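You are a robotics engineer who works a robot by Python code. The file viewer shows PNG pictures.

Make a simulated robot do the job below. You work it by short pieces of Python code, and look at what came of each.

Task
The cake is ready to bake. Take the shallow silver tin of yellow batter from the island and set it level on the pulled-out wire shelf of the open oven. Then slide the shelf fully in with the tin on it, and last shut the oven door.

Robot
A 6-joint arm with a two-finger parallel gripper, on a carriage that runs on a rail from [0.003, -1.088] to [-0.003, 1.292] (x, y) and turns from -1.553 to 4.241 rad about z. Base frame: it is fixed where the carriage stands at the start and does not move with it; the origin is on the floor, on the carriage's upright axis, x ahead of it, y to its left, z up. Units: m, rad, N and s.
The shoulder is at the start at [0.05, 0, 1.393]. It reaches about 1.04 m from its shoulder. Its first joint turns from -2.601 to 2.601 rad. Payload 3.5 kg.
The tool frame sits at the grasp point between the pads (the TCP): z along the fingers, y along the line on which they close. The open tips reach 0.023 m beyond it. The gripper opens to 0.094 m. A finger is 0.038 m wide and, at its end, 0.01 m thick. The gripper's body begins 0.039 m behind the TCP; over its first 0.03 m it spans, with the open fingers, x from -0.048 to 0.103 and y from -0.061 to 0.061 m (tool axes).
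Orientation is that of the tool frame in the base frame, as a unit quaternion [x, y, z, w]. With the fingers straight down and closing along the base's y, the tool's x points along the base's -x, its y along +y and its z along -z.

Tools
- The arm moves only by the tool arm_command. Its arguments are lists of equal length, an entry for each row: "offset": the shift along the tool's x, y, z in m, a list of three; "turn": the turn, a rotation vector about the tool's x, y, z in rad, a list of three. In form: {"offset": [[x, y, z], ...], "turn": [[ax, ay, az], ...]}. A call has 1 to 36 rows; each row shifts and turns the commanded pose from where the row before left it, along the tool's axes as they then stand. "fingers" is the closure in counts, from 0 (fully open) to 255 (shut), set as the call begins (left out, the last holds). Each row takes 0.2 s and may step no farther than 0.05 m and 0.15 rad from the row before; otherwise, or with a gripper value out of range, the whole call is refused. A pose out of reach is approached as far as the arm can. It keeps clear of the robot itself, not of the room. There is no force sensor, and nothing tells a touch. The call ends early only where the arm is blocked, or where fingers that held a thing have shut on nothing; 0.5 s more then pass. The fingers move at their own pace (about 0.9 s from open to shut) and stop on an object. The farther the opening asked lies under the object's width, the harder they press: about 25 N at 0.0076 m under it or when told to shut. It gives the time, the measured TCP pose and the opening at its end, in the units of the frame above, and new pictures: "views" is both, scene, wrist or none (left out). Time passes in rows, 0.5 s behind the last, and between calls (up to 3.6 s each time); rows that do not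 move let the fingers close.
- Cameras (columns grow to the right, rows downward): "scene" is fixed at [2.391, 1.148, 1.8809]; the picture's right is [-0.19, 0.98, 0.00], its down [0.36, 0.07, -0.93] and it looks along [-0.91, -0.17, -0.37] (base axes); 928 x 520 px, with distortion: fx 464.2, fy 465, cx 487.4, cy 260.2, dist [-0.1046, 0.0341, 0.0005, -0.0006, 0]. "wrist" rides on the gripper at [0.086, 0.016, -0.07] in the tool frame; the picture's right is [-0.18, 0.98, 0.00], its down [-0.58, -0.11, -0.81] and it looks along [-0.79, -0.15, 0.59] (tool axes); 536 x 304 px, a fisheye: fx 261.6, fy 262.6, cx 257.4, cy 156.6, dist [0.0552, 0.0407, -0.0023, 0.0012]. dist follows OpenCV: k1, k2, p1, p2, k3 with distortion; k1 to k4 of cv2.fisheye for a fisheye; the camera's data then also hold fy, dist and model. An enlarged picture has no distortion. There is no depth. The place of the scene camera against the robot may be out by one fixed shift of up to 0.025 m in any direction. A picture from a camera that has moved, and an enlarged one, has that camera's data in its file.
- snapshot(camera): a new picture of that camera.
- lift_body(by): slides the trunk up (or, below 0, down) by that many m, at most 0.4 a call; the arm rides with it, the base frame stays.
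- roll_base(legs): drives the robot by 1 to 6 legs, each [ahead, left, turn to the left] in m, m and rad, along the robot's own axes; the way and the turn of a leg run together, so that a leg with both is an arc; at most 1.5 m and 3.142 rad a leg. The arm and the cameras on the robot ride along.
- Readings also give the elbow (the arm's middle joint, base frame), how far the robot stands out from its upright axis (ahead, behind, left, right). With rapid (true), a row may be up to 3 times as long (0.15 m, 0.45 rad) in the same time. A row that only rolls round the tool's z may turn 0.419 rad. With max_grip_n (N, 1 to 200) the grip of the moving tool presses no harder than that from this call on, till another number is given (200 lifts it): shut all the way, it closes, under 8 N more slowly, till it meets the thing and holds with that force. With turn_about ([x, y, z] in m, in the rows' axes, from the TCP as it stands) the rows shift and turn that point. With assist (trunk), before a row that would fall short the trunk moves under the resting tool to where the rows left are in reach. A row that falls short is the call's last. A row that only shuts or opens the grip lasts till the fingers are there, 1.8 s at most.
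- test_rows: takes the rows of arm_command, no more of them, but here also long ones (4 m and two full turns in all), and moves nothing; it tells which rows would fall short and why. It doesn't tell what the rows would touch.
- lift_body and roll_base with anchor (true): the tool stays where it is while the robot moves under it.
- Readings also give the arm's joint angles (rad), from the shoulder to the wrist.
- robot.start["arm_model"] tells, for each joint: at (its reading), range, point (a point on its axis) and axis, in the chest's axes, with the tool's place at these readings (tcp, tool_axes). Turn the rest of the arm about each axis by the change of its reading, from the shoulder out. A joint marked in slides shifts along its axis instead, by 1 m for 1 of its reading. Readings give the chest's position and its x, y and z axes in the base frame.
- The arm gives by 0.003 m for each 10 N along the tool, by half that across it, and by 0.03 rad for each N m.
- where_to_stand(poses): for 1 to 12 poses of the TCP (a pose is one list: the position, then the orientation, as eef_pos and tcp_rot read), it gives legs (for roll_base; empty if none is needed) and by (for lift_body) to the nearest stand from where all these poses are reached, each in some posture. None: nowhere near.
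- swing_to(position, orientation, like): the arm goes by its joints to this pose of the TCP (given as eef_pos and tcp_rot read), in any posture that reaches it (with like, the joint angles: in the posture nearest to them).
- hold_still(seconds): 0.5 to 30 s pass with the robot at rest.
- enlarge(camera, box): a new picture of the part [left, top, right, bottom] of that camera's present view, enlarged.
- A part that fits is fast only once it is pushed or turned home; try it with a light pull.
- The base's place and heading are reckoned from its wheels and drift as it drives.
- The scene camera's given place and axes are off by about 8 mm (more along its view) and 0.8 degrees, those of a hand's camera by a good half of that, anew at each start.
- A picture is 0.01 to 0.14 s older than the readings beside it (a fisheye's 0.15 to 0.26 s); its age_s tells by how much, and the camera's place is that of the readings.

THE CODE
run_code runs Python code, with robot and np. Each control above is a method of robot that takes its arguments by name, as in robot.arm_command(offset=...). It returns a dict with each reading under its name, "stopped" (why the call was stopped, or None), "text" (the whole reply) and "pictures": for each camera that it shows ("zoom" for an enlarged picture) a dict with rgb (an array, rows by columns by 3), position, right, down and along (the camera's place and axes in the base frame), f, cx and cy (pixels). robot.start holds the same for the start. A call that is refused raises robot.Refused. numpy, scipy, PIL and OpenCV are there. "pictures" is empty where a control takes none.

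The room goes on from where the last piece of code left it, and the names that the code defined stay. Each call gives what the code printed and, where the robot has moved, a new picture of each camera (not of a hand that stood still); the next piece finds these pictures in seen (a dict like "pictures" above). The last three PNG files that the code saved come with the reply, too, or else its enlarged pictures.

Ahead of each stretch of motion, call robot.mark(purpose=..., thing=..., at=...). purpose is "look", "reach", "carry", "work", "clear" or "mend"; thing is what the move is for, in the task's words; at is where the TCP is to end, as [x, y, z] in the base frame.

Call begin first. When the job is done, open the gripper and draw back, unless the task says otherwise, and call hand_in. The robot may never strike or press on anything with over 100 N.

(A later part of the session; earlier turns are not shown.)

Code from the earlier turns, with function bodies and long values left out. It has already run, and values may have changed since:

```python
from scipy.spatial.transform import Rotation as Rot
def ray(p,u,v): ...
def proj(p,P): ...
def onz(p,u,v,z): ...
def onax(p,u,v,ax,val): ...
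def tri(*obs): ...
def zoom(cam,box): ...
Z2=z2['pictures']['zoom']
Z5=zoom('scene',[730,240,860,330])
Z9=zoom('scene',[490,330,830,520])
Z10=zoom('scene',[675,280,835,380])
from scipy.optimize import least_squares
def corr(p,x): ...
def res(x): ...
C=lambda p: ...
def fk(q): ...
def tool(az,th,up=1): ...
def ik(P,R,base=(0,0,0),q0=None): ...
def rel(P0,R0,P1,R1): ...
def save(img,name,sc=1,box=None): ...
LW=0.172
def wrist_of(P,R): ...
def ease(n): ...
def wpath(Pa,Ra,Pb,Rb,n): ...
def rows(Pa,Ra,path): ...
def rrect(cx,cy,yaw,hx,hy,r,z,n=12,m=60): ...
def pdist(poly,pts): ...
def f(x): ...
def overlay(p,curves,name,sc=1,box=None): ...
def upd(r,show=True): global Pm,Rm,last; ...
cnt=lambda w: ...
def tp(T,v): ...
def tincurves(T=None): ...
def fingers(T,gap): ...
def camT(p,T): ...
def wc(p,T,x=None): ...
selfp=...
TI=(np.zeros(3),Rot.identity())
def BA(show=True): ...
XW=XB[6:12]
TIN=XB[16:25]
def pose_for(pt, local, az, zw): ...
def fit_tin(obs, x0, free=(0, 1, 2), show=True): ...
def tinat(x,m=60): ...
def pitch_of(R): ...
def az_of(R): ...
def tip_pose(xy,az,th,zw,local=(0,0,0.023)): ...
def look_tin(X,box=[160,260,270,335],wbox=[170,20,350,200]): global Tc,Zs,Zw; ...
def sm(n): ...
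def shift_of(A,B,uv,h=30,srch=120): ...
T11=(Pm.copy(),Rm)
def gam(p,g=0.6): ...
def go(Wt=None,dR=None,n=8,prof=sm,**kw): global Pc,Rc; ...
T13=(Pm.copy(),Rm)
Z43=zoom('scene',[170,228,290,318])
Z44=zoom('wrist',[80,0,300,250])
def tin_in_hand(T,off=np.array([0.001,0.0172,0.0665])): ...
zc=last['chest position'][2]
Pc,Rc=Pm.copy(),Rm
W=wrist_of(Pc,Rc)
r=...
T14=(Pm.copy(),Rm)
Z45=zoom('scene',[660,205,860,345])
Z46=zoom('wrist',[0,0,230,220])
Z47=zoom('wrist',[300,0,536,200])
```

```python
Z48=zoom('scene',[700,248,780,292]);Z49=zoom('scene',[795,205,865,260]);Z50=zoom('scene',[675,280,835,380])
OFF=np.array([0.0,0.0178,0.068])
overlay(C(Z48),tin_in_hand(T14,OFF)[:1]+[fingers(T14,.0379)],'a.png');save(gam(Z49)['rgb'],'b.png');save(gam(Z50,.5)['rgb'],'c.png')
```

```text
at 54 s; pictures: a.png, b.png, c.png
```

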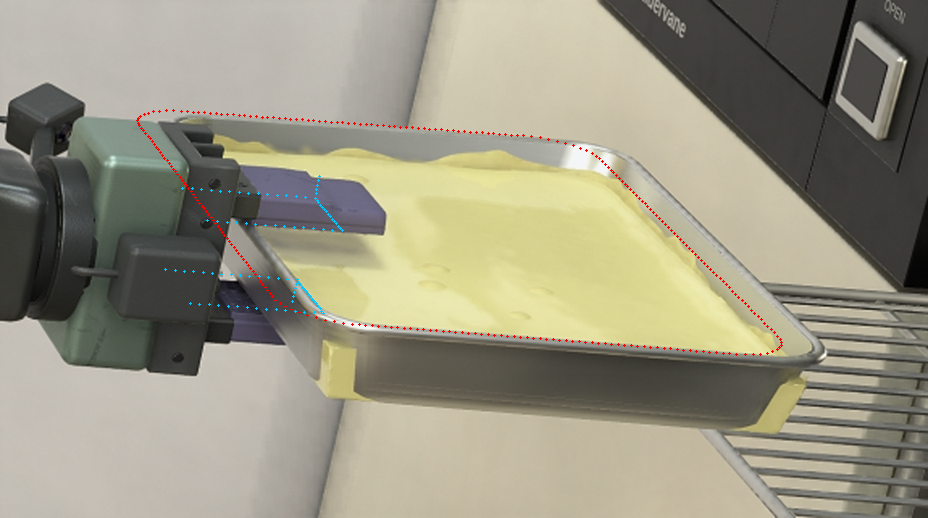

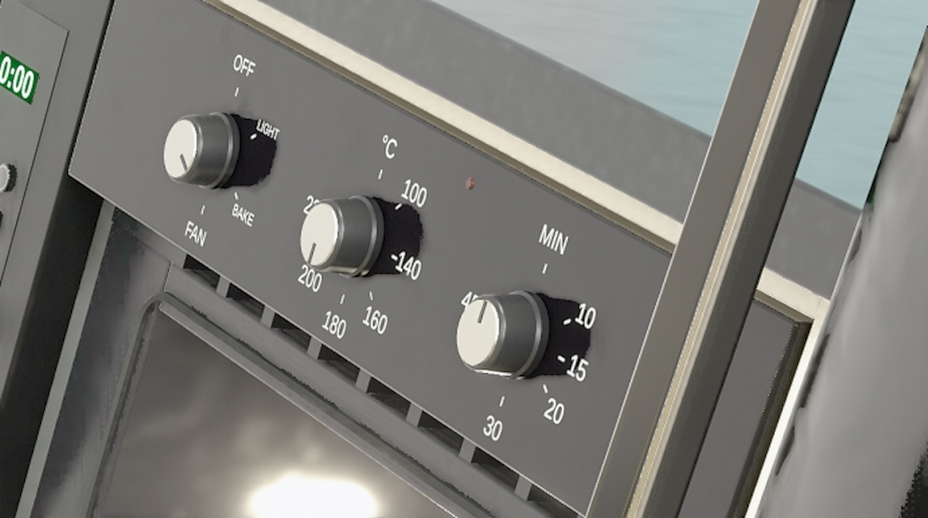

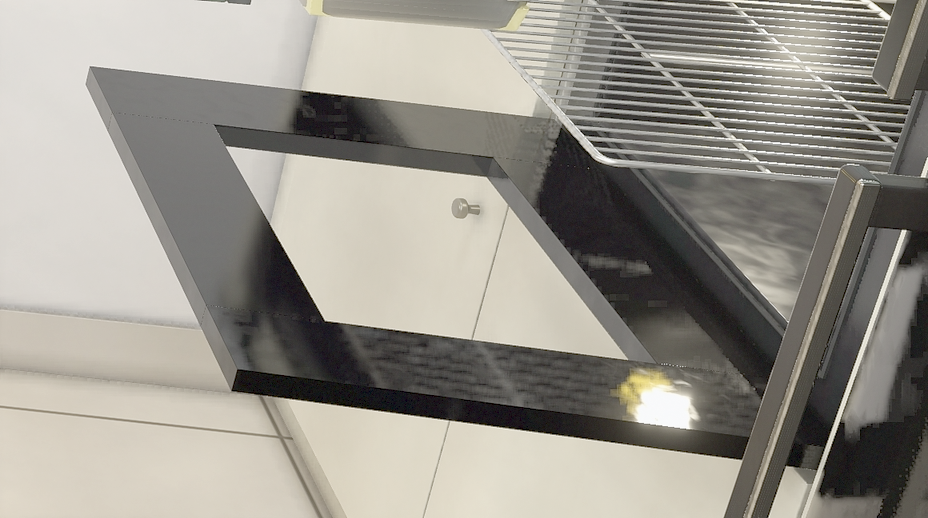

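```python
pairs={'30':((Z49,493,428),(Z47,109.5,176)),'20':((Z49,555,410),(Z47,121.5,206)),'MIN':((Z49,553,238),(Z47,192.5,161)),'160':((Z49,375,320),(Z47,150,42.5)),'100':((Z49,414,193),(Z47,225.5,25)),'led':((Z49,471,183),(Z47,225.5,78.5)),
'winfar':((Z50,660,364),(Z46,374,292)),'winnear':((Z50,324,321),(Z46,284,520))}
rimH=[(300,126),(450,135),(560,142),(640,175),(720,252),(800,330),(821,355),(700,355),(550,344),(400,332),(300,295)]
def fL(x):
    r=[];c=lambda p:corr(C(p),x[:6])
    r+=list((proj(c(Z48),tp(T14,[-.019,.0195,.023]))[0]-[384,235])/1.5)
    r+=list(pdist(proj(c(Z48),tin_in_hand(T14,OFF+x[6:9])[0]),rimH)/1.5)
    for k,(a,b) in pairs.items():
        o1,d1=ray(c(a[0]),*a[1:]);o2,d2=ray(wc(b[0],T14,XW+np.r_[x[9:12],0,0,0]),*b[1:]);n=np.cross(d1,d2);r.append((o1-o2)@n/np.linalg.norm(n)/0.001)
    r+=list(x[:3]/0.004)+list(x[3:6]/0.010)+list(x[6:9]/[.002,.0007,.002])+list(x[9:12]/0.004)
    return np.array(r)
o=least_squares(fL,np.zeros(12),x_scale=0.01);print(o.x,np.round(o.fun,1));XL=o.x
C2=lambda p:corr(C(p),XL[:6]);XW2=XW+np.r_[XL[9:12],0,0,0]
F={}
for k,(a,b) in pairs.items():
    F[k],e=tri((C2(a[0]),*a[1:]),(wc(b[0],T14,XW2),*b[1:]));print(k,F[k],round(e[0],4))
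yf=np.mean([F[k][1] for k in('30','20','MIN','160','100')]);zd=np.mean([F[k][2] for k in('winfar','winnear')])
print('yf',yf,'centre dial',onax(C2(Z49),381,174,1,yf),'panel bottom far',onax(C2(Z49),68,174,1,yf),'top near',onax(C2(Z49),800,322,1,yf))
d1,d2=onz(C2(Z50),91,67,zd),onz(C2(Z50),238,370,zd)
print('door',d1,d2,'under',onax(C2(Z50),232,391,0,d2[0]),onax(C2(Z50),86,86,0,d1[0]),'hinge end',onz(C2(Z50),560,118,zd),onz(wc(Z46,T14,XW2),429,296,zd))
for z in (0.97,0.98,0.99,1.0):
    S=[onz(C2(Z5),u,v,z) for u,v in [(183,180),(381,406),(660,213)]];print('shelf',z,S,(S[0][0]+S[1][0])/2)
```

```text
[ 0.0022  0.0019  0.0022 -0.0059 -0.0099 -0.0074 -0.0004 -0.0004 -0.0022
  0.0026 -0.0044  0.002 ] [-1.1  0.5 -1.2  0.3  1.1 -1.3 -0.6 -0.3  1.2 -1.1 -0.3 -0.2  0.1  0.6
 -0.3 -0.1  0.1 -0.1 -0.1 -0.9  1.9  0.5  0.5  0.5 -0.6 -1.  -0.7 -0.2
 -0.6 -1.1  0.6 -1.1  0.5]
30 [0.4111 2.2561 1.237 ] 0.0003
20 [0.4496 2.2563 1.2591] 0.0001
MIN [0.4103 2.256  1.326 ] 0.0001
160 [0.2994 2.2556 1.2502] 0.0001
100 [0.2988 2.2558 1.3128] 0.0001
led [0.3386 2.2563 1.3298] 0.0
winfar [0.4769 2.1791 0.7745] 0.0005
winnear [0.4791 1.9037 0.7846] 0.0009
yf 2.2559506799292004 centre dial [0.2678 2.256  1.3128] panel bottom far [-0.0201  2.256   1.2264] top near [0.5822 2.256  1.3451]
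door [-0.0374  1.8102  0.7795] [0.5705 1.8084 0.7795] under [0.5705 1.8076 0.7579] [-0.0374  1.8088  0.7558] hinge end [-0.0113  2.2777  0.7795] [0.5664 2.2692 0.7795]
shelf 0.97 [array([0.0446, 2.0842, 0.97  ]), array([0.4872, 2.0813, 0.97  ]), array([0.0345, 2.4823, 0.97  ])] 0.26590062705367046
shelf 0.98 [array([0.0705, 2.0738, 0.98  ]), array([0.5083, 2.0709, 0.98  ]), array([0.0605, 2.4675, 0.98  ])] 0.2893917769747354
shelf 0.99 [array([0.0964, 2.0633, 0.99  ]), array([0.5293, 2.0605, 0.99  ]), array([0.0866, 2.4527, 0.99  ])] 0.3128829268958
shelf 1.0 [array([0.1224, 2.0529, 1.    ]), array([0.5504, 2.0501, 1.    ]), array([0.1127, 2.4378, 1.    ])] 0.33637407681686493
at 54 s; pictures: none, as the robot has not moved
```

```python
robot.mark(purpose='carry',thing='shallow silver tin of yellow batter',at=[0.272,2.05,0.994])
Pc,Rc=Pm.copy(),Rm
r=go(np.array([0.272,2.048-LW])-wrist_of(Pc,Rc)[:2],tool(89.8,0)*Rm.inv(),10)
T15=(Pm.copy(),Rm)
Z51=zoom('wrist',[0,0,230,220]);Z52=zoom('scene',[720,245,850,325])
def shelf_at(z,dy=0):
    S=[onz(C2(Z5),u,v,z) for u,v in [(183,180),(381,406),(660,213)]];S=[S[2],S[0],S[1],S[1]+S[2]-S[0]]
    return np.concatenate([np.linspace(a,b,50) for a,b in zip(S[:-1],S[1:])])+[0,dy,0]
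overlay(wc(gam(Z51),T15,XW2),[shelf_at(0.972)],'a.png',2);save(Z52['rgb'],'b.png')
```

```text
time_s: 56.2
eef_pos: [0.2731, 2.0495, 1.0614]
tcp_rot: [0.001, 0.707, 0.707, 0.003]
finger_gap: 0.0379
joint angles: [0.469, 0.0, 0.112, 0.093, 1.574, -0.468, -0.007]
elbow: [0.2269, 1.7872, 1.0602]
joints allow a turn about the tool's z of: [2.967, -2.967]
trunk travel left (down, up): [-0.589, 0.381]
robot x, y, heading: [-0.003, 1.2883, 1.567]
stands out: [0.785, 2.588, 0.232, 0.321]
chest position: [-0.0032, 1.2899, 1.0614]
chest axes: [[0.0039, 1.0, -0.0006], [-1.0, 0.0039, 0.0002], [0.0002, 0.0006, 1.0]]
az 89.68 pitch -0.00 roll -0.16 wrist [0.2721 1.8775 1.0614]
at 56 s; pictures: scene, wrist, a.png, b.png
```

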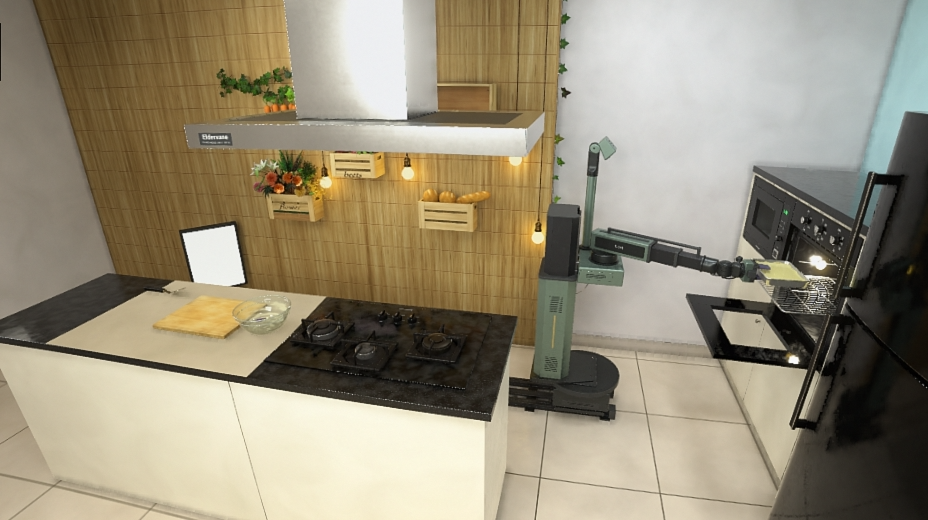

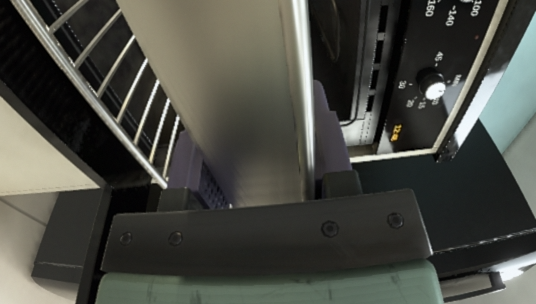

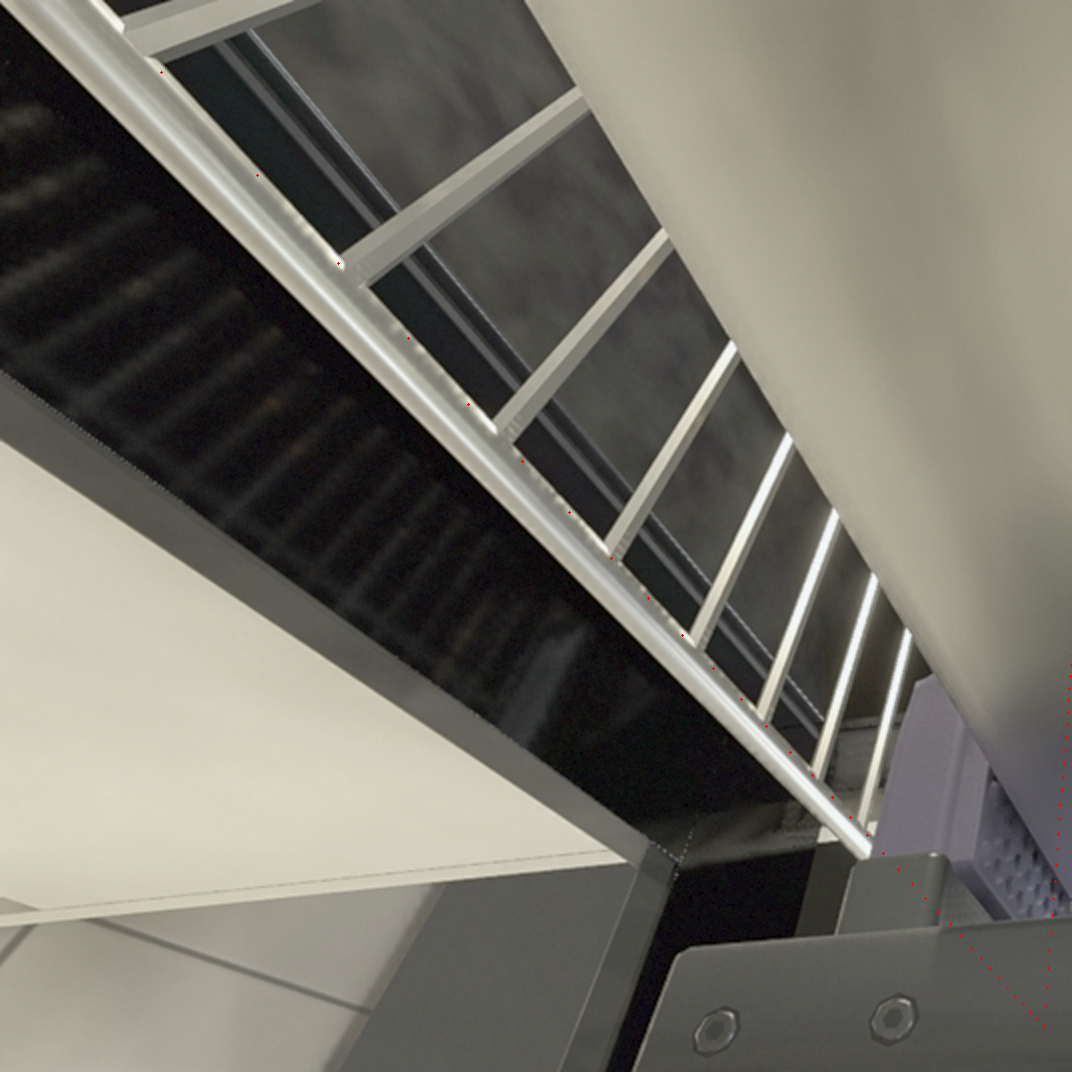

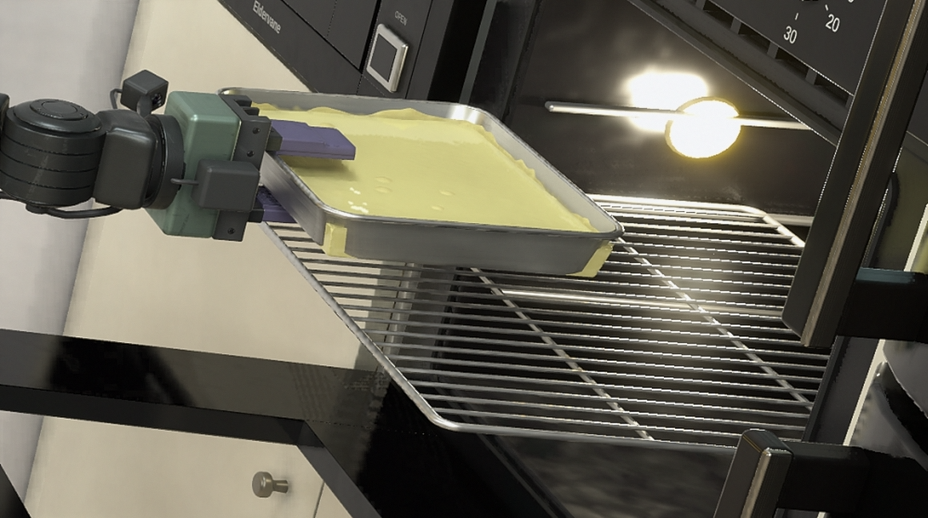

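```python
r=upd(robot.lift_body(by=-0.045))
T16=(Pm.copy(),Rm)
Z53=zoom('wrist',[0,0,230,220]);Z54=zoom('scene',[720,245,850,325])
overlay(wc(gam(Z53),T16,XW2),[shelf_at(0.972)],'a.png',2);save(Z54['rgb'],'b.png')
```

```text
time_s: 57.3
eef_pos: [0.2726, 2.0478, 1.0168]
tcp_rot: [0.0, 0.708, 0.706, 0.003]
finger_gap: 0.0379
joint angles: [0.469, 0.0, 0.112, 0.093, 1.566, -0.468, 0.0]
elbow: [0.2262, 1.7867, 1.0194]
trunk travel left (down, up): [-0.544, 0.426]
robot x, y, heading: [-0.003, 1.2883, 1.567]
stands out: [0.784, 2.588, 0.232, 0.321]
chest position: [-0.0027, 1.2896, 1.018]
chest axes: [[0.0038, 1.0, -0.0006], [-1.0, 0.0038, 0.0002], [0.0002, 0.0006, 1.0]]
az 89.76 pitch 0.16 roll -0.24 wrist [0.2719 1.8758 1.0173]
at 57 s; pictures: scene, wrist, a.png, b.png
```

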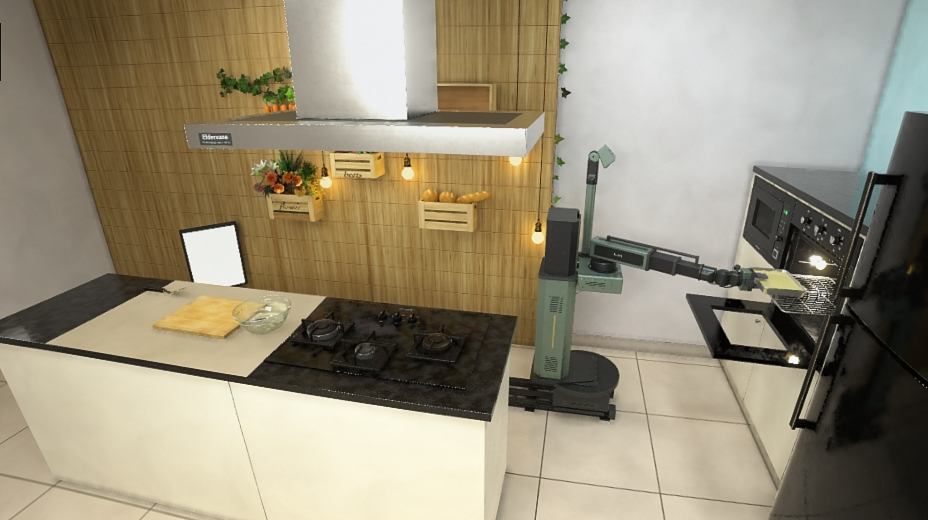

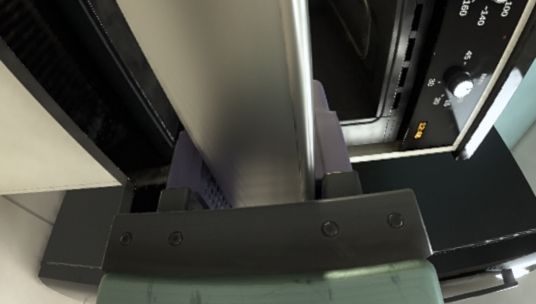

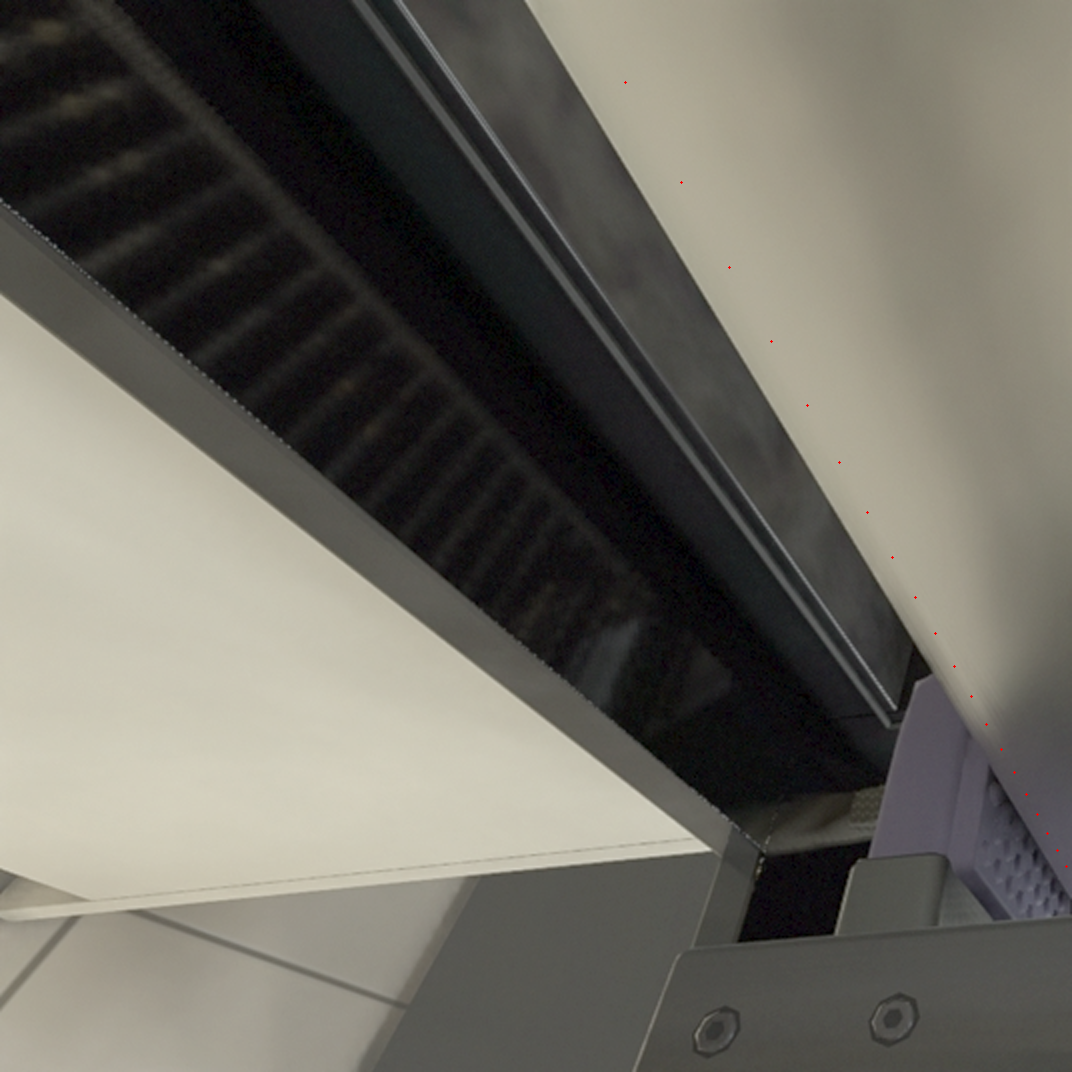

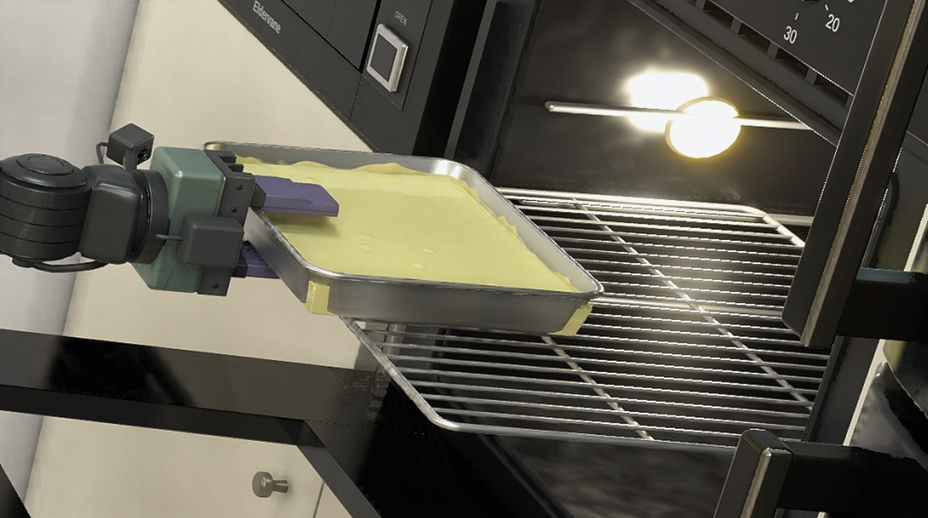

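```python
from scipy.ndimage import map_coordinates
from scipy.signal import find_peaks
def profile(q,z,ys,xs):
    g=q['rgb'].astype(float).mean(2);out=0
    for y in ys:
        uv=proj(q,np.stack([xs,np.full(len(xs),y),np.full(len(xs),z)],1));out=out+map_coordinates(g,[uv[:,1],uv[:,0]],order=1)
    return out/len(ys)
xs=np.arange(0.03,0.51,0.0005)
pr=profile(C2(Z5),0.972,np.arange(2.235,2.27,0.003),xs)
pk,_=find_peaks(pr,prominence=15,distance=20);print(xs[pk],np.diff(xs[pk]))
q=wc(Z51,T15,XW2)
for z in (0.966,0.969,0.972,0.975,0.978):
    w=np.array([onz(q,u/2-.25,v/2-.25,z)[0] for u,v in[(230,14),(470,186),(585,335),(675,450),(745,540),(800,615),(848,678),(888,725)]])
    print(z,w,np.polyfit(np.arange(8),w,1)[0],'bar y',[round(onz(q,u/2,v/2,z)[1],4) for u,v in[(0,5),(90,0),(865,857),(870,838)]])
print('far corner',tri((wc(Z46,T14,XW2),374,292),(wc(Z51,T15,XW2),340,431),(wc(Z53,T16,XW2),383,427)))
```

```text
[0.044  0.057  0.0775 0.0975 0.118  0.1375 0.158  0.1785 0.1985 0.219
 0.2395 0.251  0.28   0.3    0.3205 0.3405 0.361  0.3815 0.402  0.422
 0.4425 0.463  0.4835] [0.013  0.0205 0.02   0.0205 0.0195 0.0205 0.0205 0.02   0.0205 0.0205
 0.0115 0.029  0.02   0.0205 0.02   0.0205 0.0205 0.0205 0.02   0.0205
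 0.0205 0.0205]
0.966 [0.1833 0.2059 0.2286 0.2517 0.2746 0.2973 0.3211 0.344 ] 0.022976387349625923 bar y [np.float64(2.078), np.float64(2.0867), np.float64(2.0803), np.float64(2.0863)]
0.969 [0.1832 0.2052 0.2273 0.2497 0.272  0.2941 0.3172 0.3395] 0.02234972675144724 bar y [np.float64(2.0753), np.float64(2.0838), np.float64(2.0775), np.float64(2.0833)]
0.972 [0.1831 0.2045 0.2259 0.2478 0.2694 0.2909 0.3133 0.3351] 0.021723066153268515 bar y [np.float64(2.0726), np.float64(2.0808), np.float64(2.0747), np.float64(2.0803)]
0.975 [0.183  0.2038 0.2246 0.2458 0.2668 0.2877 0.3095 0.3306] 0.021096405555089844 bar y [np.float64(2.0698), np.float64(2.0778), np.float64(2.0719), np.float64(2.0773)]
0.978 [0.1829 0.2031 0.2232 0.2438 0.2642 0.2845 0.3056 0.3261] 0.02046974495691113 bar y [np.float64(2.0671), np.float64(2.0748), np.float64(2.0691), np.float64(2.0744)]
far corner (array([0.4597, 2.1537, 0.7976]), [0.003443075853028689, 0.002472079742088723, 0.0015256240118179422])
at 57 s; pictures: none, as the robot has not moved
```

```python
Z55=zoom('wrist',[300,0,536,200]);save(gam(Z55)['rgb'],'a.png',2)
Z56=zoom('scene',[745,265,825,320])
overlay(C2(Z56),[tin_in_hand(T16,OFF+XL[6:9])[0],fingers(T16,.0379)],'b.png')
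save(np.hstack([gam(Z46,.5)['rgb'][262:322,344:404],gam(Z51,.5)['rgb'][401:461,310:370],gam(Z53,.5)['rgb'][397:457,353:413]]),'c.png',6)
```

```text
at 57 s; pictures: a.png, b.png, c.png
```

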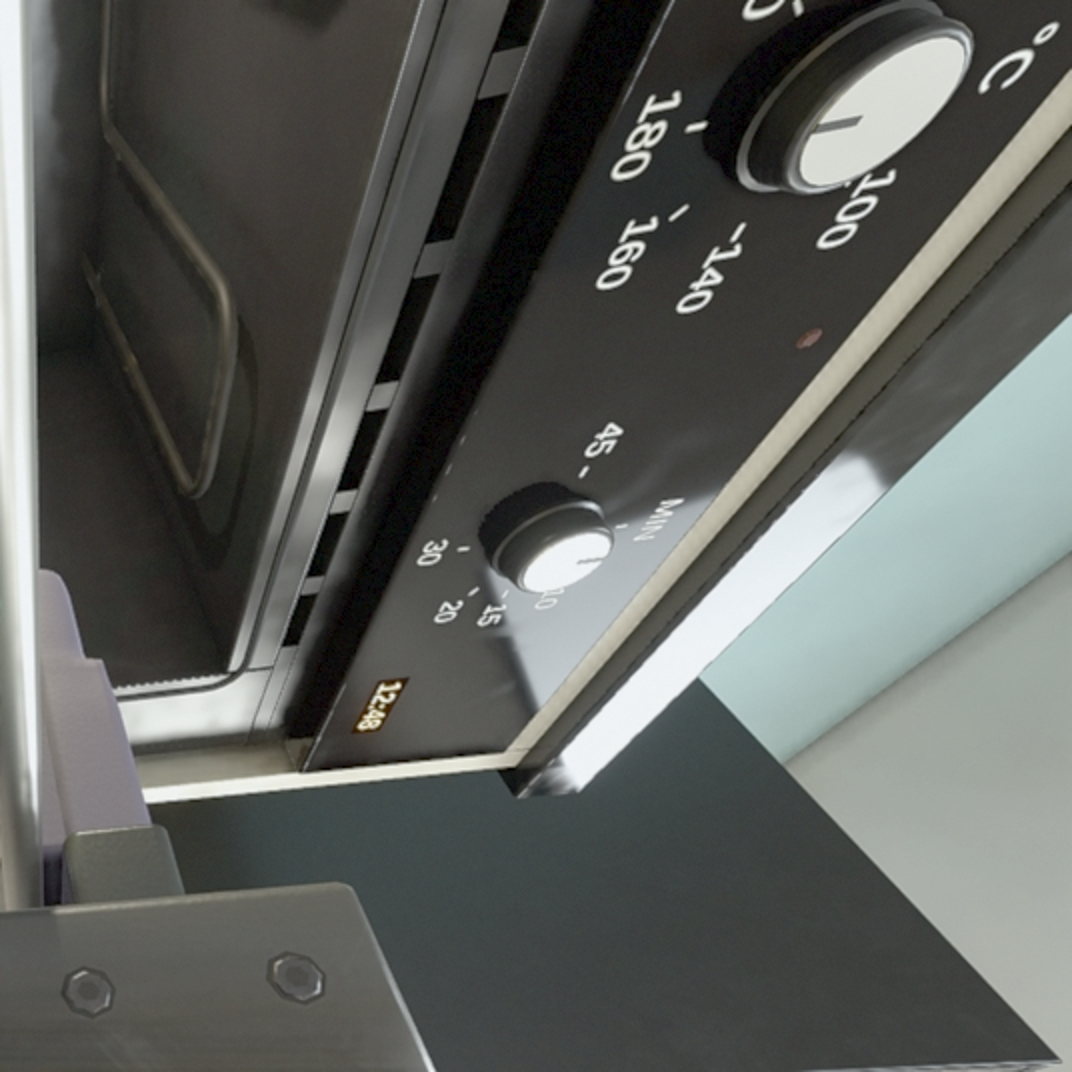

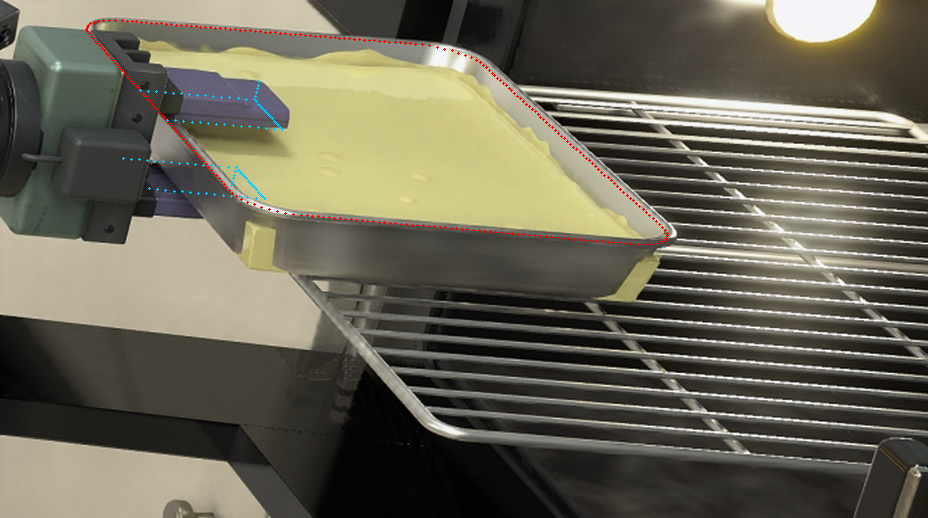

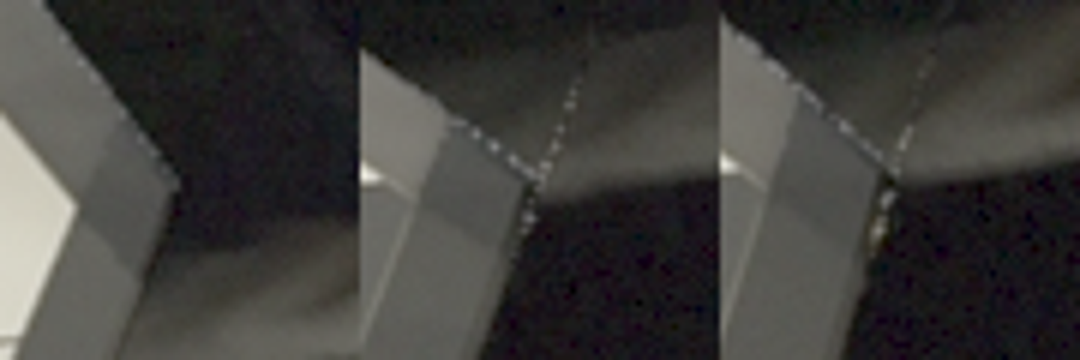

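```python
obs={k:[(a[0],None,a[1:]),(b[0],0,b[1:])] for k,(a,b) in pairs.items()}
for k,uv in {'30':(216,276),'20':(224.5,306),'MIN':(329,260),'160':(313,128),'100':(428,105.5),'led':(404.5,169)}.items(): obs[k].append((Z55,2,uv))
obs['winfar']+=[(Z51,1,(340,431)),(Z53,2,(383,427))]
obs['clock']=[(Z47,0,(104.5,255)),(Z55,2,(189.5,353))]
obs['pb']=[(Z47,0,(80,290.5)),(Z55,2,(151.5,385.5))]
obs['tile']=[(Z46,0,(73,361.5)),(Z51,1,(18.5,450)),(Z53,2,(47,448.5))][:0] or None
del obs['tile']
TT=[T14,T15,T16];keys=list(obs)
wiresW=[(u/2-.25,v/2-.25) for u,v in[(230,14),(470,186),(585,335),(675,450),(745,540),(800,615),(848,678),(888,725)]]
xsS=[0.057,0.0775,0.0975,0.118,0.1375,0.158,0.1785,0.1985,0.219,0.2395,None,0.28,0.3,0.3205,0.3405,0.361,0.3815,0.402,0.422,0.4425,0.463]
wiresS=[(i,proj(C2(Z5),[x,2.252,0.972])[0]) for i,x in enumerate(xsS) if x]
def fitO(k0):
    def cam(p,i,x):
        if i is None: return corr(C(p),x[:6])
        e=x[16+6*i:22+6*i];q=wc(p,(TT[i][0]+e[3:],Rot.from_rotvec(e[:3])*TT[i][1]),XW+x[9:15]);q['f']=q['f']*(1+x[15]);return q
    def f(x):
        r=[];pose=lambda i:(TT[i][0]+x[19+6*i:22+6*i],Rot.from_rotvec(x[16+6*i:19+6*i])*TT[i][1])
        r+=list((proj(cam(Z48,None,x),tp(pose(0),[-.019,.0195,.023]))[0]-[384,235])/1.5)
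        r+=list((proj(cam(Z56,None,x),tp(pose(2),[-.019,.0195,.023]))[0]-[288,128])/1.5)
        r+=list((proj(cam(Z52,None,x),tp(pose(1),[-.019,.0195,.023]))[0]-[354,159])/1.5)
        r+=list(pdist(proj(cam(Z48,None,x),tin_in_hand(pose(0),OFF+x[6:9])[0]),rimH)/1.5)
        for p,uv,P,sg in selfp:
            q=wc(p,TI,XW+x[9:15]);q['f']=q['f']*(1+x[15]);r+=list((proj(q,P)[0]-uv)/sg)
        for j,k in enumerate(keys):
            P=x[39+3*j:42+3*j]
            for p,i,uv in obs[k]: r+=list((proj(cam(p,i,x),P)[0]-uv)/(1.5 if i is None else 0.8))
        z,y,x0,sp,yaw=x[34:39];ex=np.array([np.cos(yaw),np.sin(yaw),0]);ey=np.array([-np.sin(yaw),np.cos(yaw),0]);O=np.array([x0,y,z])
        for i,uv in wiresS: r.append(((onz(cam(Z5,None,x),*uv,z)-O)@ex-(i-10)*sp)/0.002)
        for i,uv in enumerate(wiresW): r.append(((onz(cam(Z51,1,x),*uv,z)-O)@ex-(k0+i-10)*sp)/0.0005)
        for uv in [(200,201),(290,303),(365,388)]: r.append((onz(cam(Z5,None,x),*uv,z)-O)@ey/0.001)
        for a,b in [((0,2.5),(45,0)),((432.5,428.5),(435,419))]: r.append(((onz(cam(Z51,1,x),*a,z)+onz(cam(Z51,1,x),*b,z))/2-O)@ey/0.0007)
        r+=list(x[:3]/0.004)+list(x[3:6]/0.012)+list(x[6:9]/[.002,.0007,.002])+list(x[9:12]/0.004)+list(x[12:15]/0.002)+[x[15]/0.005]+list(x[16:34]/np.tile([.002]*3+[.0008]*3,3))
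        return np.array(r)
    x0=np.r_[XL,np.zeros(22),0.977,2.075,0.277,0.0202,0]
    for k in keys: x0=np.r_[x0,tri(*[(cam(p,i,x0),*uv) for p,i,uv in obs[k]])[0]]
    o=least_squares(f,x0,x_scale=0.01,loss='soft_l1',max_nfev=20);return o
res_={}
for k0 in(4,5,6,7):
    o=fitO(k0);res_[k0]=o;x=o.x;print(k0,round(o.cost,1),'shelf',x[34:39],'scene',x[:6],'wrist',x[9:16],'dial x',onax(corr(C(Z49),x[:6]),381,174,1,x[39+10])[0],'yf',x[39+10])
```

```text
4 58.5 shelf [0.9846 2.0656 0.2922 0.0197 0.0003] scene [ 0.0027 -0.0001  0.0027 -0.0082 -0.0098 -0.0054] wrist [ 0.002  -0.006   0.0024  0.0019  0.0006 -0.001   0.0024] dial x 0.2709684924310203 yf 2.2527254602879347
5 26.9 shelf [ 0.9809  2.0693  0.2818  0.02   -0.0046] scene [ 0.0018  0.0019  0.0002 -0.0122 -0.0127 -0.0094] wrist [-0.0009 -0.0111  0.0027  0.0015  0.0001  0.0004  0.0048] dial x 0.274821761594747 yf 2.2511601255826106
6 40.8 shelf [ 0.9763  2.0738  0.2648  0.0204 -0.005 ] scene [ 0.002   0.0054  0.0032 -0.0063 -0.009  -0.0148] wrist [-0.001  -0.0071  0.004  -0.0001 -0.0002  0.0015 -0.0002] dial x 0.27125264309051245 yf 2.2509987469377033
7 52.1 shelf [ 0.972   2.0796  0.2466  0.0211 -0.0204] scene [ 0.0057  0.0181  0.0025 -0.0129 -0.0064 -0.0508] wrist [-0.0058 -0.0092  0.0127 -0.0007 -0.0001  0.0023 -0.0002] dial x 0.2753926511498057 yf 2.248262215738902
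at 57 s; pictures: none, as the robot has not moved
```

```python
XO=res_[5].x;C2=lambda p:corr(C(p),XO[:6]);XW2=XW+XO[9:15]
robot.mark(purpose='carry',thing='shallow silver tin of yellow batter',at=[0.276,2.041,1.002])
Pc,Rc=Pm.copy(),Rm
r=go([0.003,-0.007],None,2,views='none')
r=upd(robot.lift_body(by=-0.015))
T17=(Pm.copy(),Rm)
Z57=zoom('scene',[745,265,825,320]);save(Z57['rgb'],'a.png')
```

```text
time_s: 58.6
eef_pos: [0.2743, 2.0412, 1.0167]
tcp_rot: [0.0, 0.708, 0.706, 0.005]
finger_gap: 0.0379
joint angles: [0.476, 0.0, 0.108, 0.089, 1.569, -0.475, -0.003]
elbow: [0.228, 1.7816, 1.018]
joints allow a turn about the tool's z of: [2.967, -2.967]
trunk travel left (down, up): [-0.544, 0.426]
robot x, y, heading: [-0.003, 1.2883, 1.567]
stands out: [0.777, 2.588, 0.232, 0.323]
chest position: [-0.0027, 1.2896, 1.0181]
chest axes: [[0.0039, 1.0, -0.0006], [-1.0, 0.0039, 0.0002], [0.0002, 0.0006, 1.0]]
az 89.59 pitch 0.16 roll -0.41 wrist [0.2731 1.8692 1.0172]
time_s: 59.5
eef_pos: [0.2735, 2.0427, 1.0016]
tcp_rot: [0.001, 0.708, 0.706, 0.002]
finger_gap: 0.0379
joint angles: [0.476, 0.0, 0.108, 0.089, 1.566, -0.475, 0.002]
elbow: [0.228, 1.7807, 1.0041]
trunk travel left (down, up): [-0.529, 0.441]
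robot x, y, heading: [-0.003, 1.2883, 1.567]
stands out: [0.777, 2.588, 0.232, 0.323]
chest position: [-0.003, 1.2894, 1.0037]
chest axes: [[0.0039, 1.0, -0.0006], [-1.0, 0.0039, 0.0002], [0.0002, 0.0006, 1.0]]
az 89.76 pitch 0.16 roll -0.08 wrist [0.2728 1.8707 1.0021]
at 59 s; pictures: scene, wrist, a.png
```

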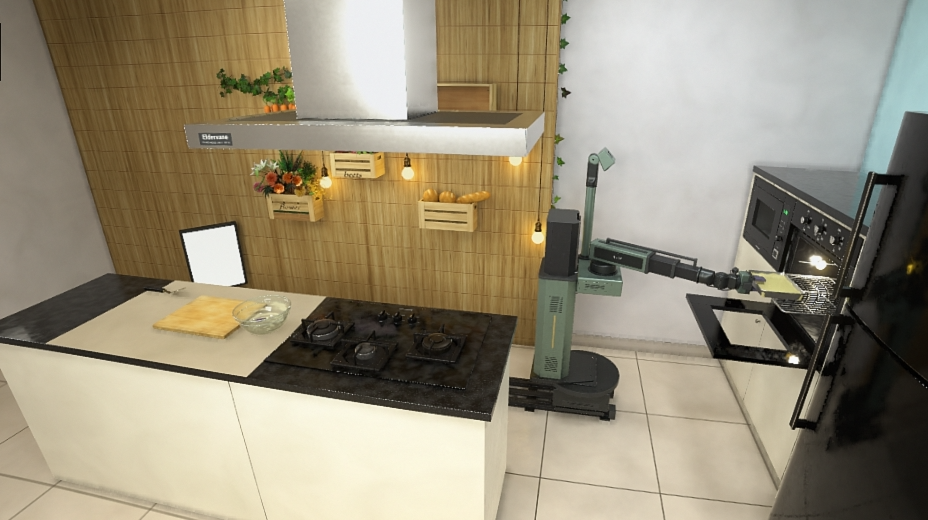

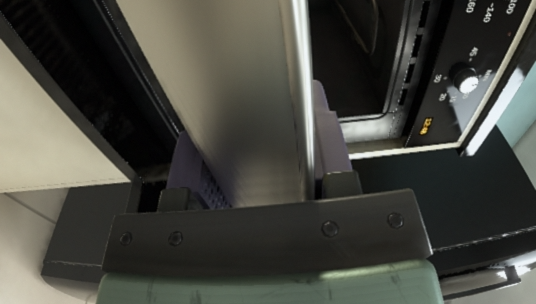

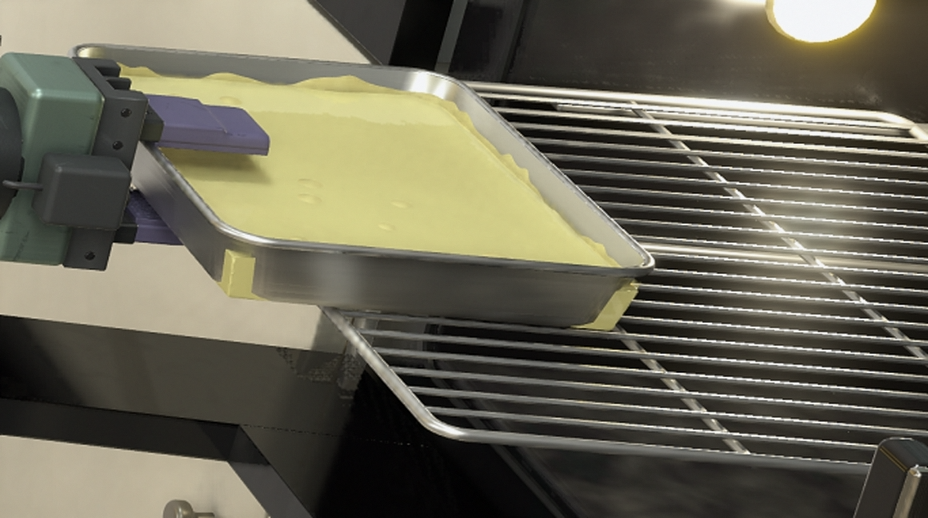

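```python
for i in range(4):
    r=upd(robot.lift_body(by=-0.003),False);print(r['eef_pos'],r['chest axes'][2],round(pitch_of(Rm),2),r['finger_gap'],r['stopped'])
    if r['chest axes'][2][1]<0.00035 or r['stopped']: break
T17=(Pm.copy(),Rm)
Z57=zoom('scene',[745,265,825,320]);save(Z57['rgb'],'a.png')
```

```text
[0.2737, 2.0421, 1.0014] [0.0001, 0.0002, 1.0] -0.49 0.0379 None
at 60 s; pictures: scene, wrist, a.png
```

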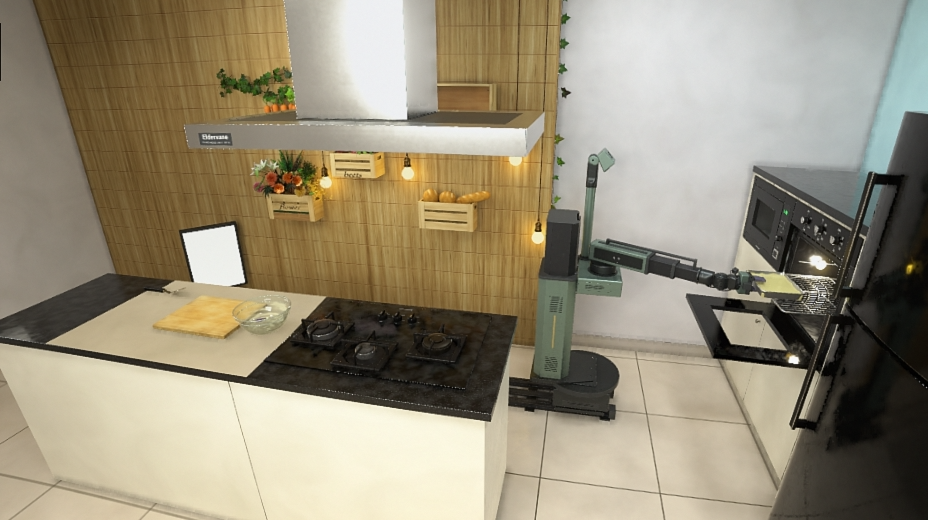

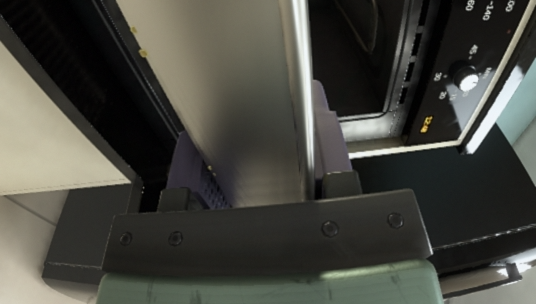

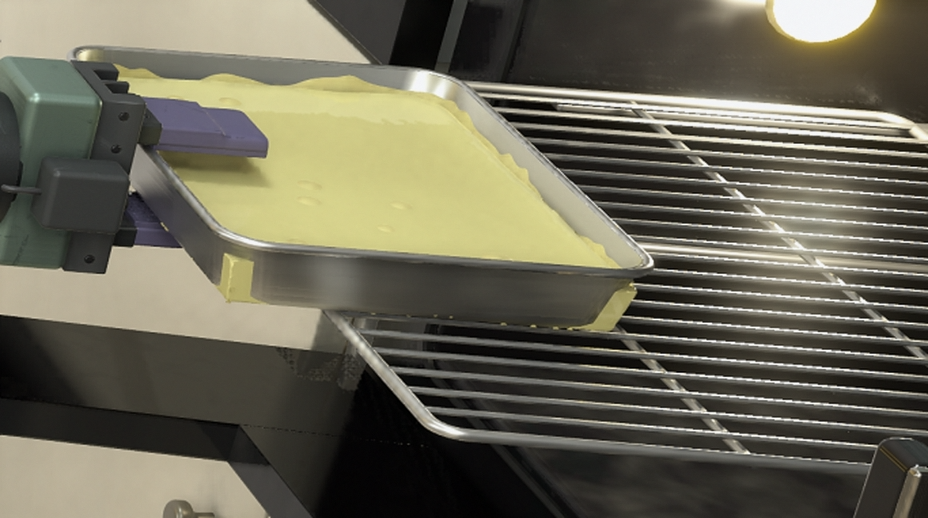

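```python
robot.mark(purpose='clear',thing='shallow silver tin of yellow batter',at=[0.274,1.98,1.0])
r=upd(robot.arm_command(offset=[[0,0,0]],turn=[[0,0,0]],fingers=cnt(0.054),views='none'))
Z58=zoom('scene',[745,265,825,320]);print(shift_of(Z57,Z58,(625,280),28,40),shift_of(Z57,Z58,(235,255),28,40))
Pc,Rc=Pm.copy(),Rm
r=go([0,-0.062],None,5)
T18=(Pm.copy(),Rm)
Z59=zoom('scene',[745,265,825,320]);save(Z59['rgb'],'a.png');Z60=zoom('wrist',[80,0,340,250]);save(gam(Z60)['rgb'],'b.png',2)
```

```text
time_s: 61.5
eef_pos: [0.2736, 2.0418, 1.0013]
tcp_rot: [0.002, 0.708, 0.706, 0.003]
finger_gap: 0.0537
joint angles: [0.476, 0.0, 0.108, 0.089, 1.564, -0.473, 0.005]
elbow: [0.2265, 1.7791, 1.0003]
joints allow a turn about the tool's z of: [2.967, -2.967]
trunk travel left (down, up): [-0.526, 0.444]
robot x, y, heading: [-0.003, 1.2883, 1.567]
stands out: [0.777, 2.588, 0.232, 0.323]
chest position: [-0.004, 1.2885, 1.0018]
chest axes: [[0.0039, 1.0, 0.0], [-1.0, 0.0039, 0.0], [0.0, 0.0, 1.0]]
az 89.59 pitch 0.16 roll -0.08 wrist [0.2724 1.8698 1.0018]
((625, 280), 0.9231682419776917) ((236, 254), 0.9871318340301514)
time_s: 62.9
eef_pos: [0.2747, 1.979, 1.0017]
tcp_rot: [0.002, 0.708, 0.706, 0.003]
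finger_gap: 0.0537
joint angles: [0.529, 0.0, 0.082, 0.063, 1.562, -0.525, 0.007]
elbow: [0.2189, 1.7203, 1.0023]
joints allow a turn about the tool's z of: [2.967, -2.967]
trunk travel left (down, up): [-0.526, 0.444]
robot x, y, heading: [-0.003, 1.2883, 1.567]
stands out: [0.715, 2.588, 0.232, 0.322]
chest position: [-0.004, 1.2885, 1.0018]
chest axes: [[0.0038, 1.0, 0.0], [-1.0, 0.0038, 0.0], [0.0, 0.0, 1.0]]
az 89.59 pitch 0.16 roll -0.08 wrist [0.2735 1.807  1.0022]
at 63 s; pictures: scene, wrist, a.png, b.png
```

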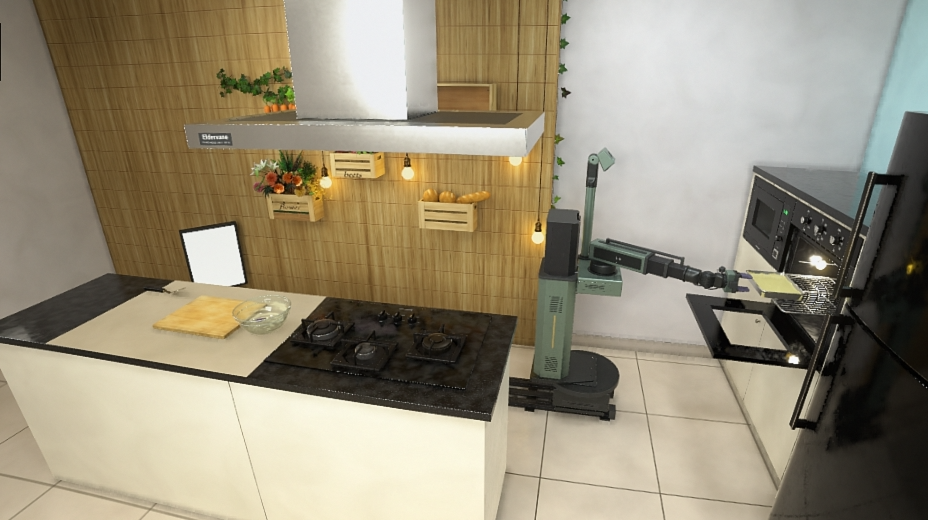

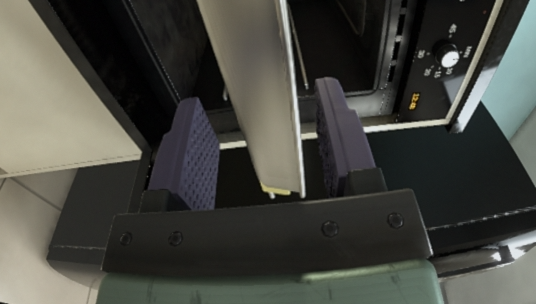

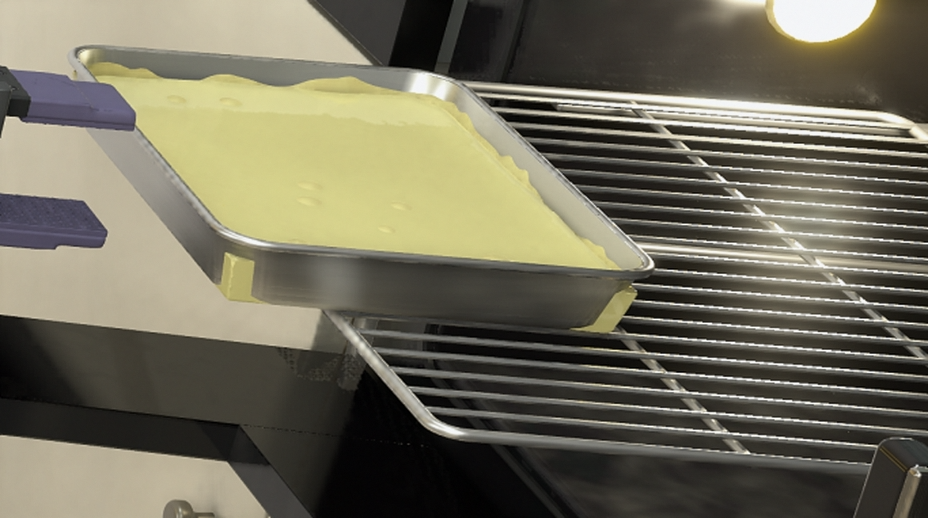

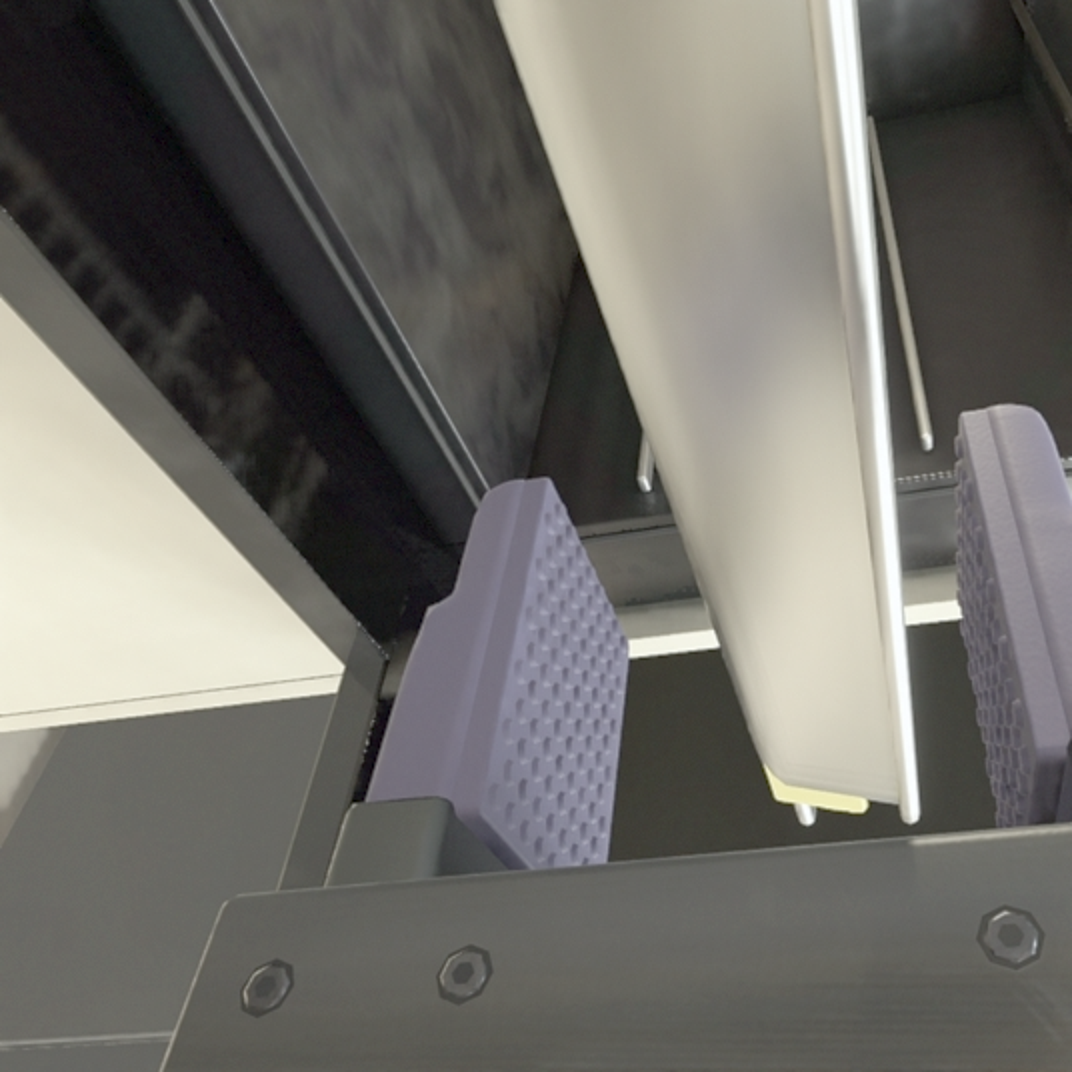

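```python
robot.mark(purpose='work',thing='shallow silver tin of yellow batter',at=[0.275,2.10,1.002])
def held(n0,n): return lambda _: np.r_[np.zeros(n0),sm(n)]
r=go([0,0.044],None,7,prof=held(3,5),fingers=255)
Z61=zoom('scene',[745,265,825,320]);save(Z61['rgb'],'a.png')
uv,mx=shift_of(Z59,Z61,(440,430),28,110);print('shelf',uv,mx,onz(C2(Z61),*uv,0.98)-onz(C2(Z59),440,430,0.98))
uv,mx=shift_of(Z59,Z61,(235,255),28,110);print('tin',uv,mx,onz(C2(Z61),*uv,1.015)-onz(C2(Z59),235,255,1.015))
```

```text
time_s: 65.7
eef_pos: [0.2739, 2.0232, 1.0015]
tcp_rot: [0.001, 0.708, 0.706, 0.001]
finger_gap: 0.0001
joint angles: [0.49, 0.0, 0.101, 0.082, 1.564, -0.489, 0.005]
elbow: [0.2238, 1.763, 0.9993]
joints allow a turn about the tool's z of: [2.967, -2.967]
trunk travel left (down, up): [-0.526, 0.444]
robot x, y, heading: [-0.003, 1.2883, 1.567]
stands out: [0.759, 2.588, 0.232, 0.323]
chest position: [-0.0041, 1.2882, 1.0017]
chest axes: [[0.0038, 1.0, 0.0003], [-1.0, 0.0038, -0.0001], [-0.0001, -0.0003, 1.0]]
az 89.84 pitch 0.16 roll -0.00 wrist [0.2734 1.8512 1.002 ]
shelf (440, 430) 0.9988906979560852 [0. 0. 0.]
tin (303, 261) 0.9845473170280457 [0.0004 0.0296 0.    ]
at 66 s; pictures: scene, wrist, a.png
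```

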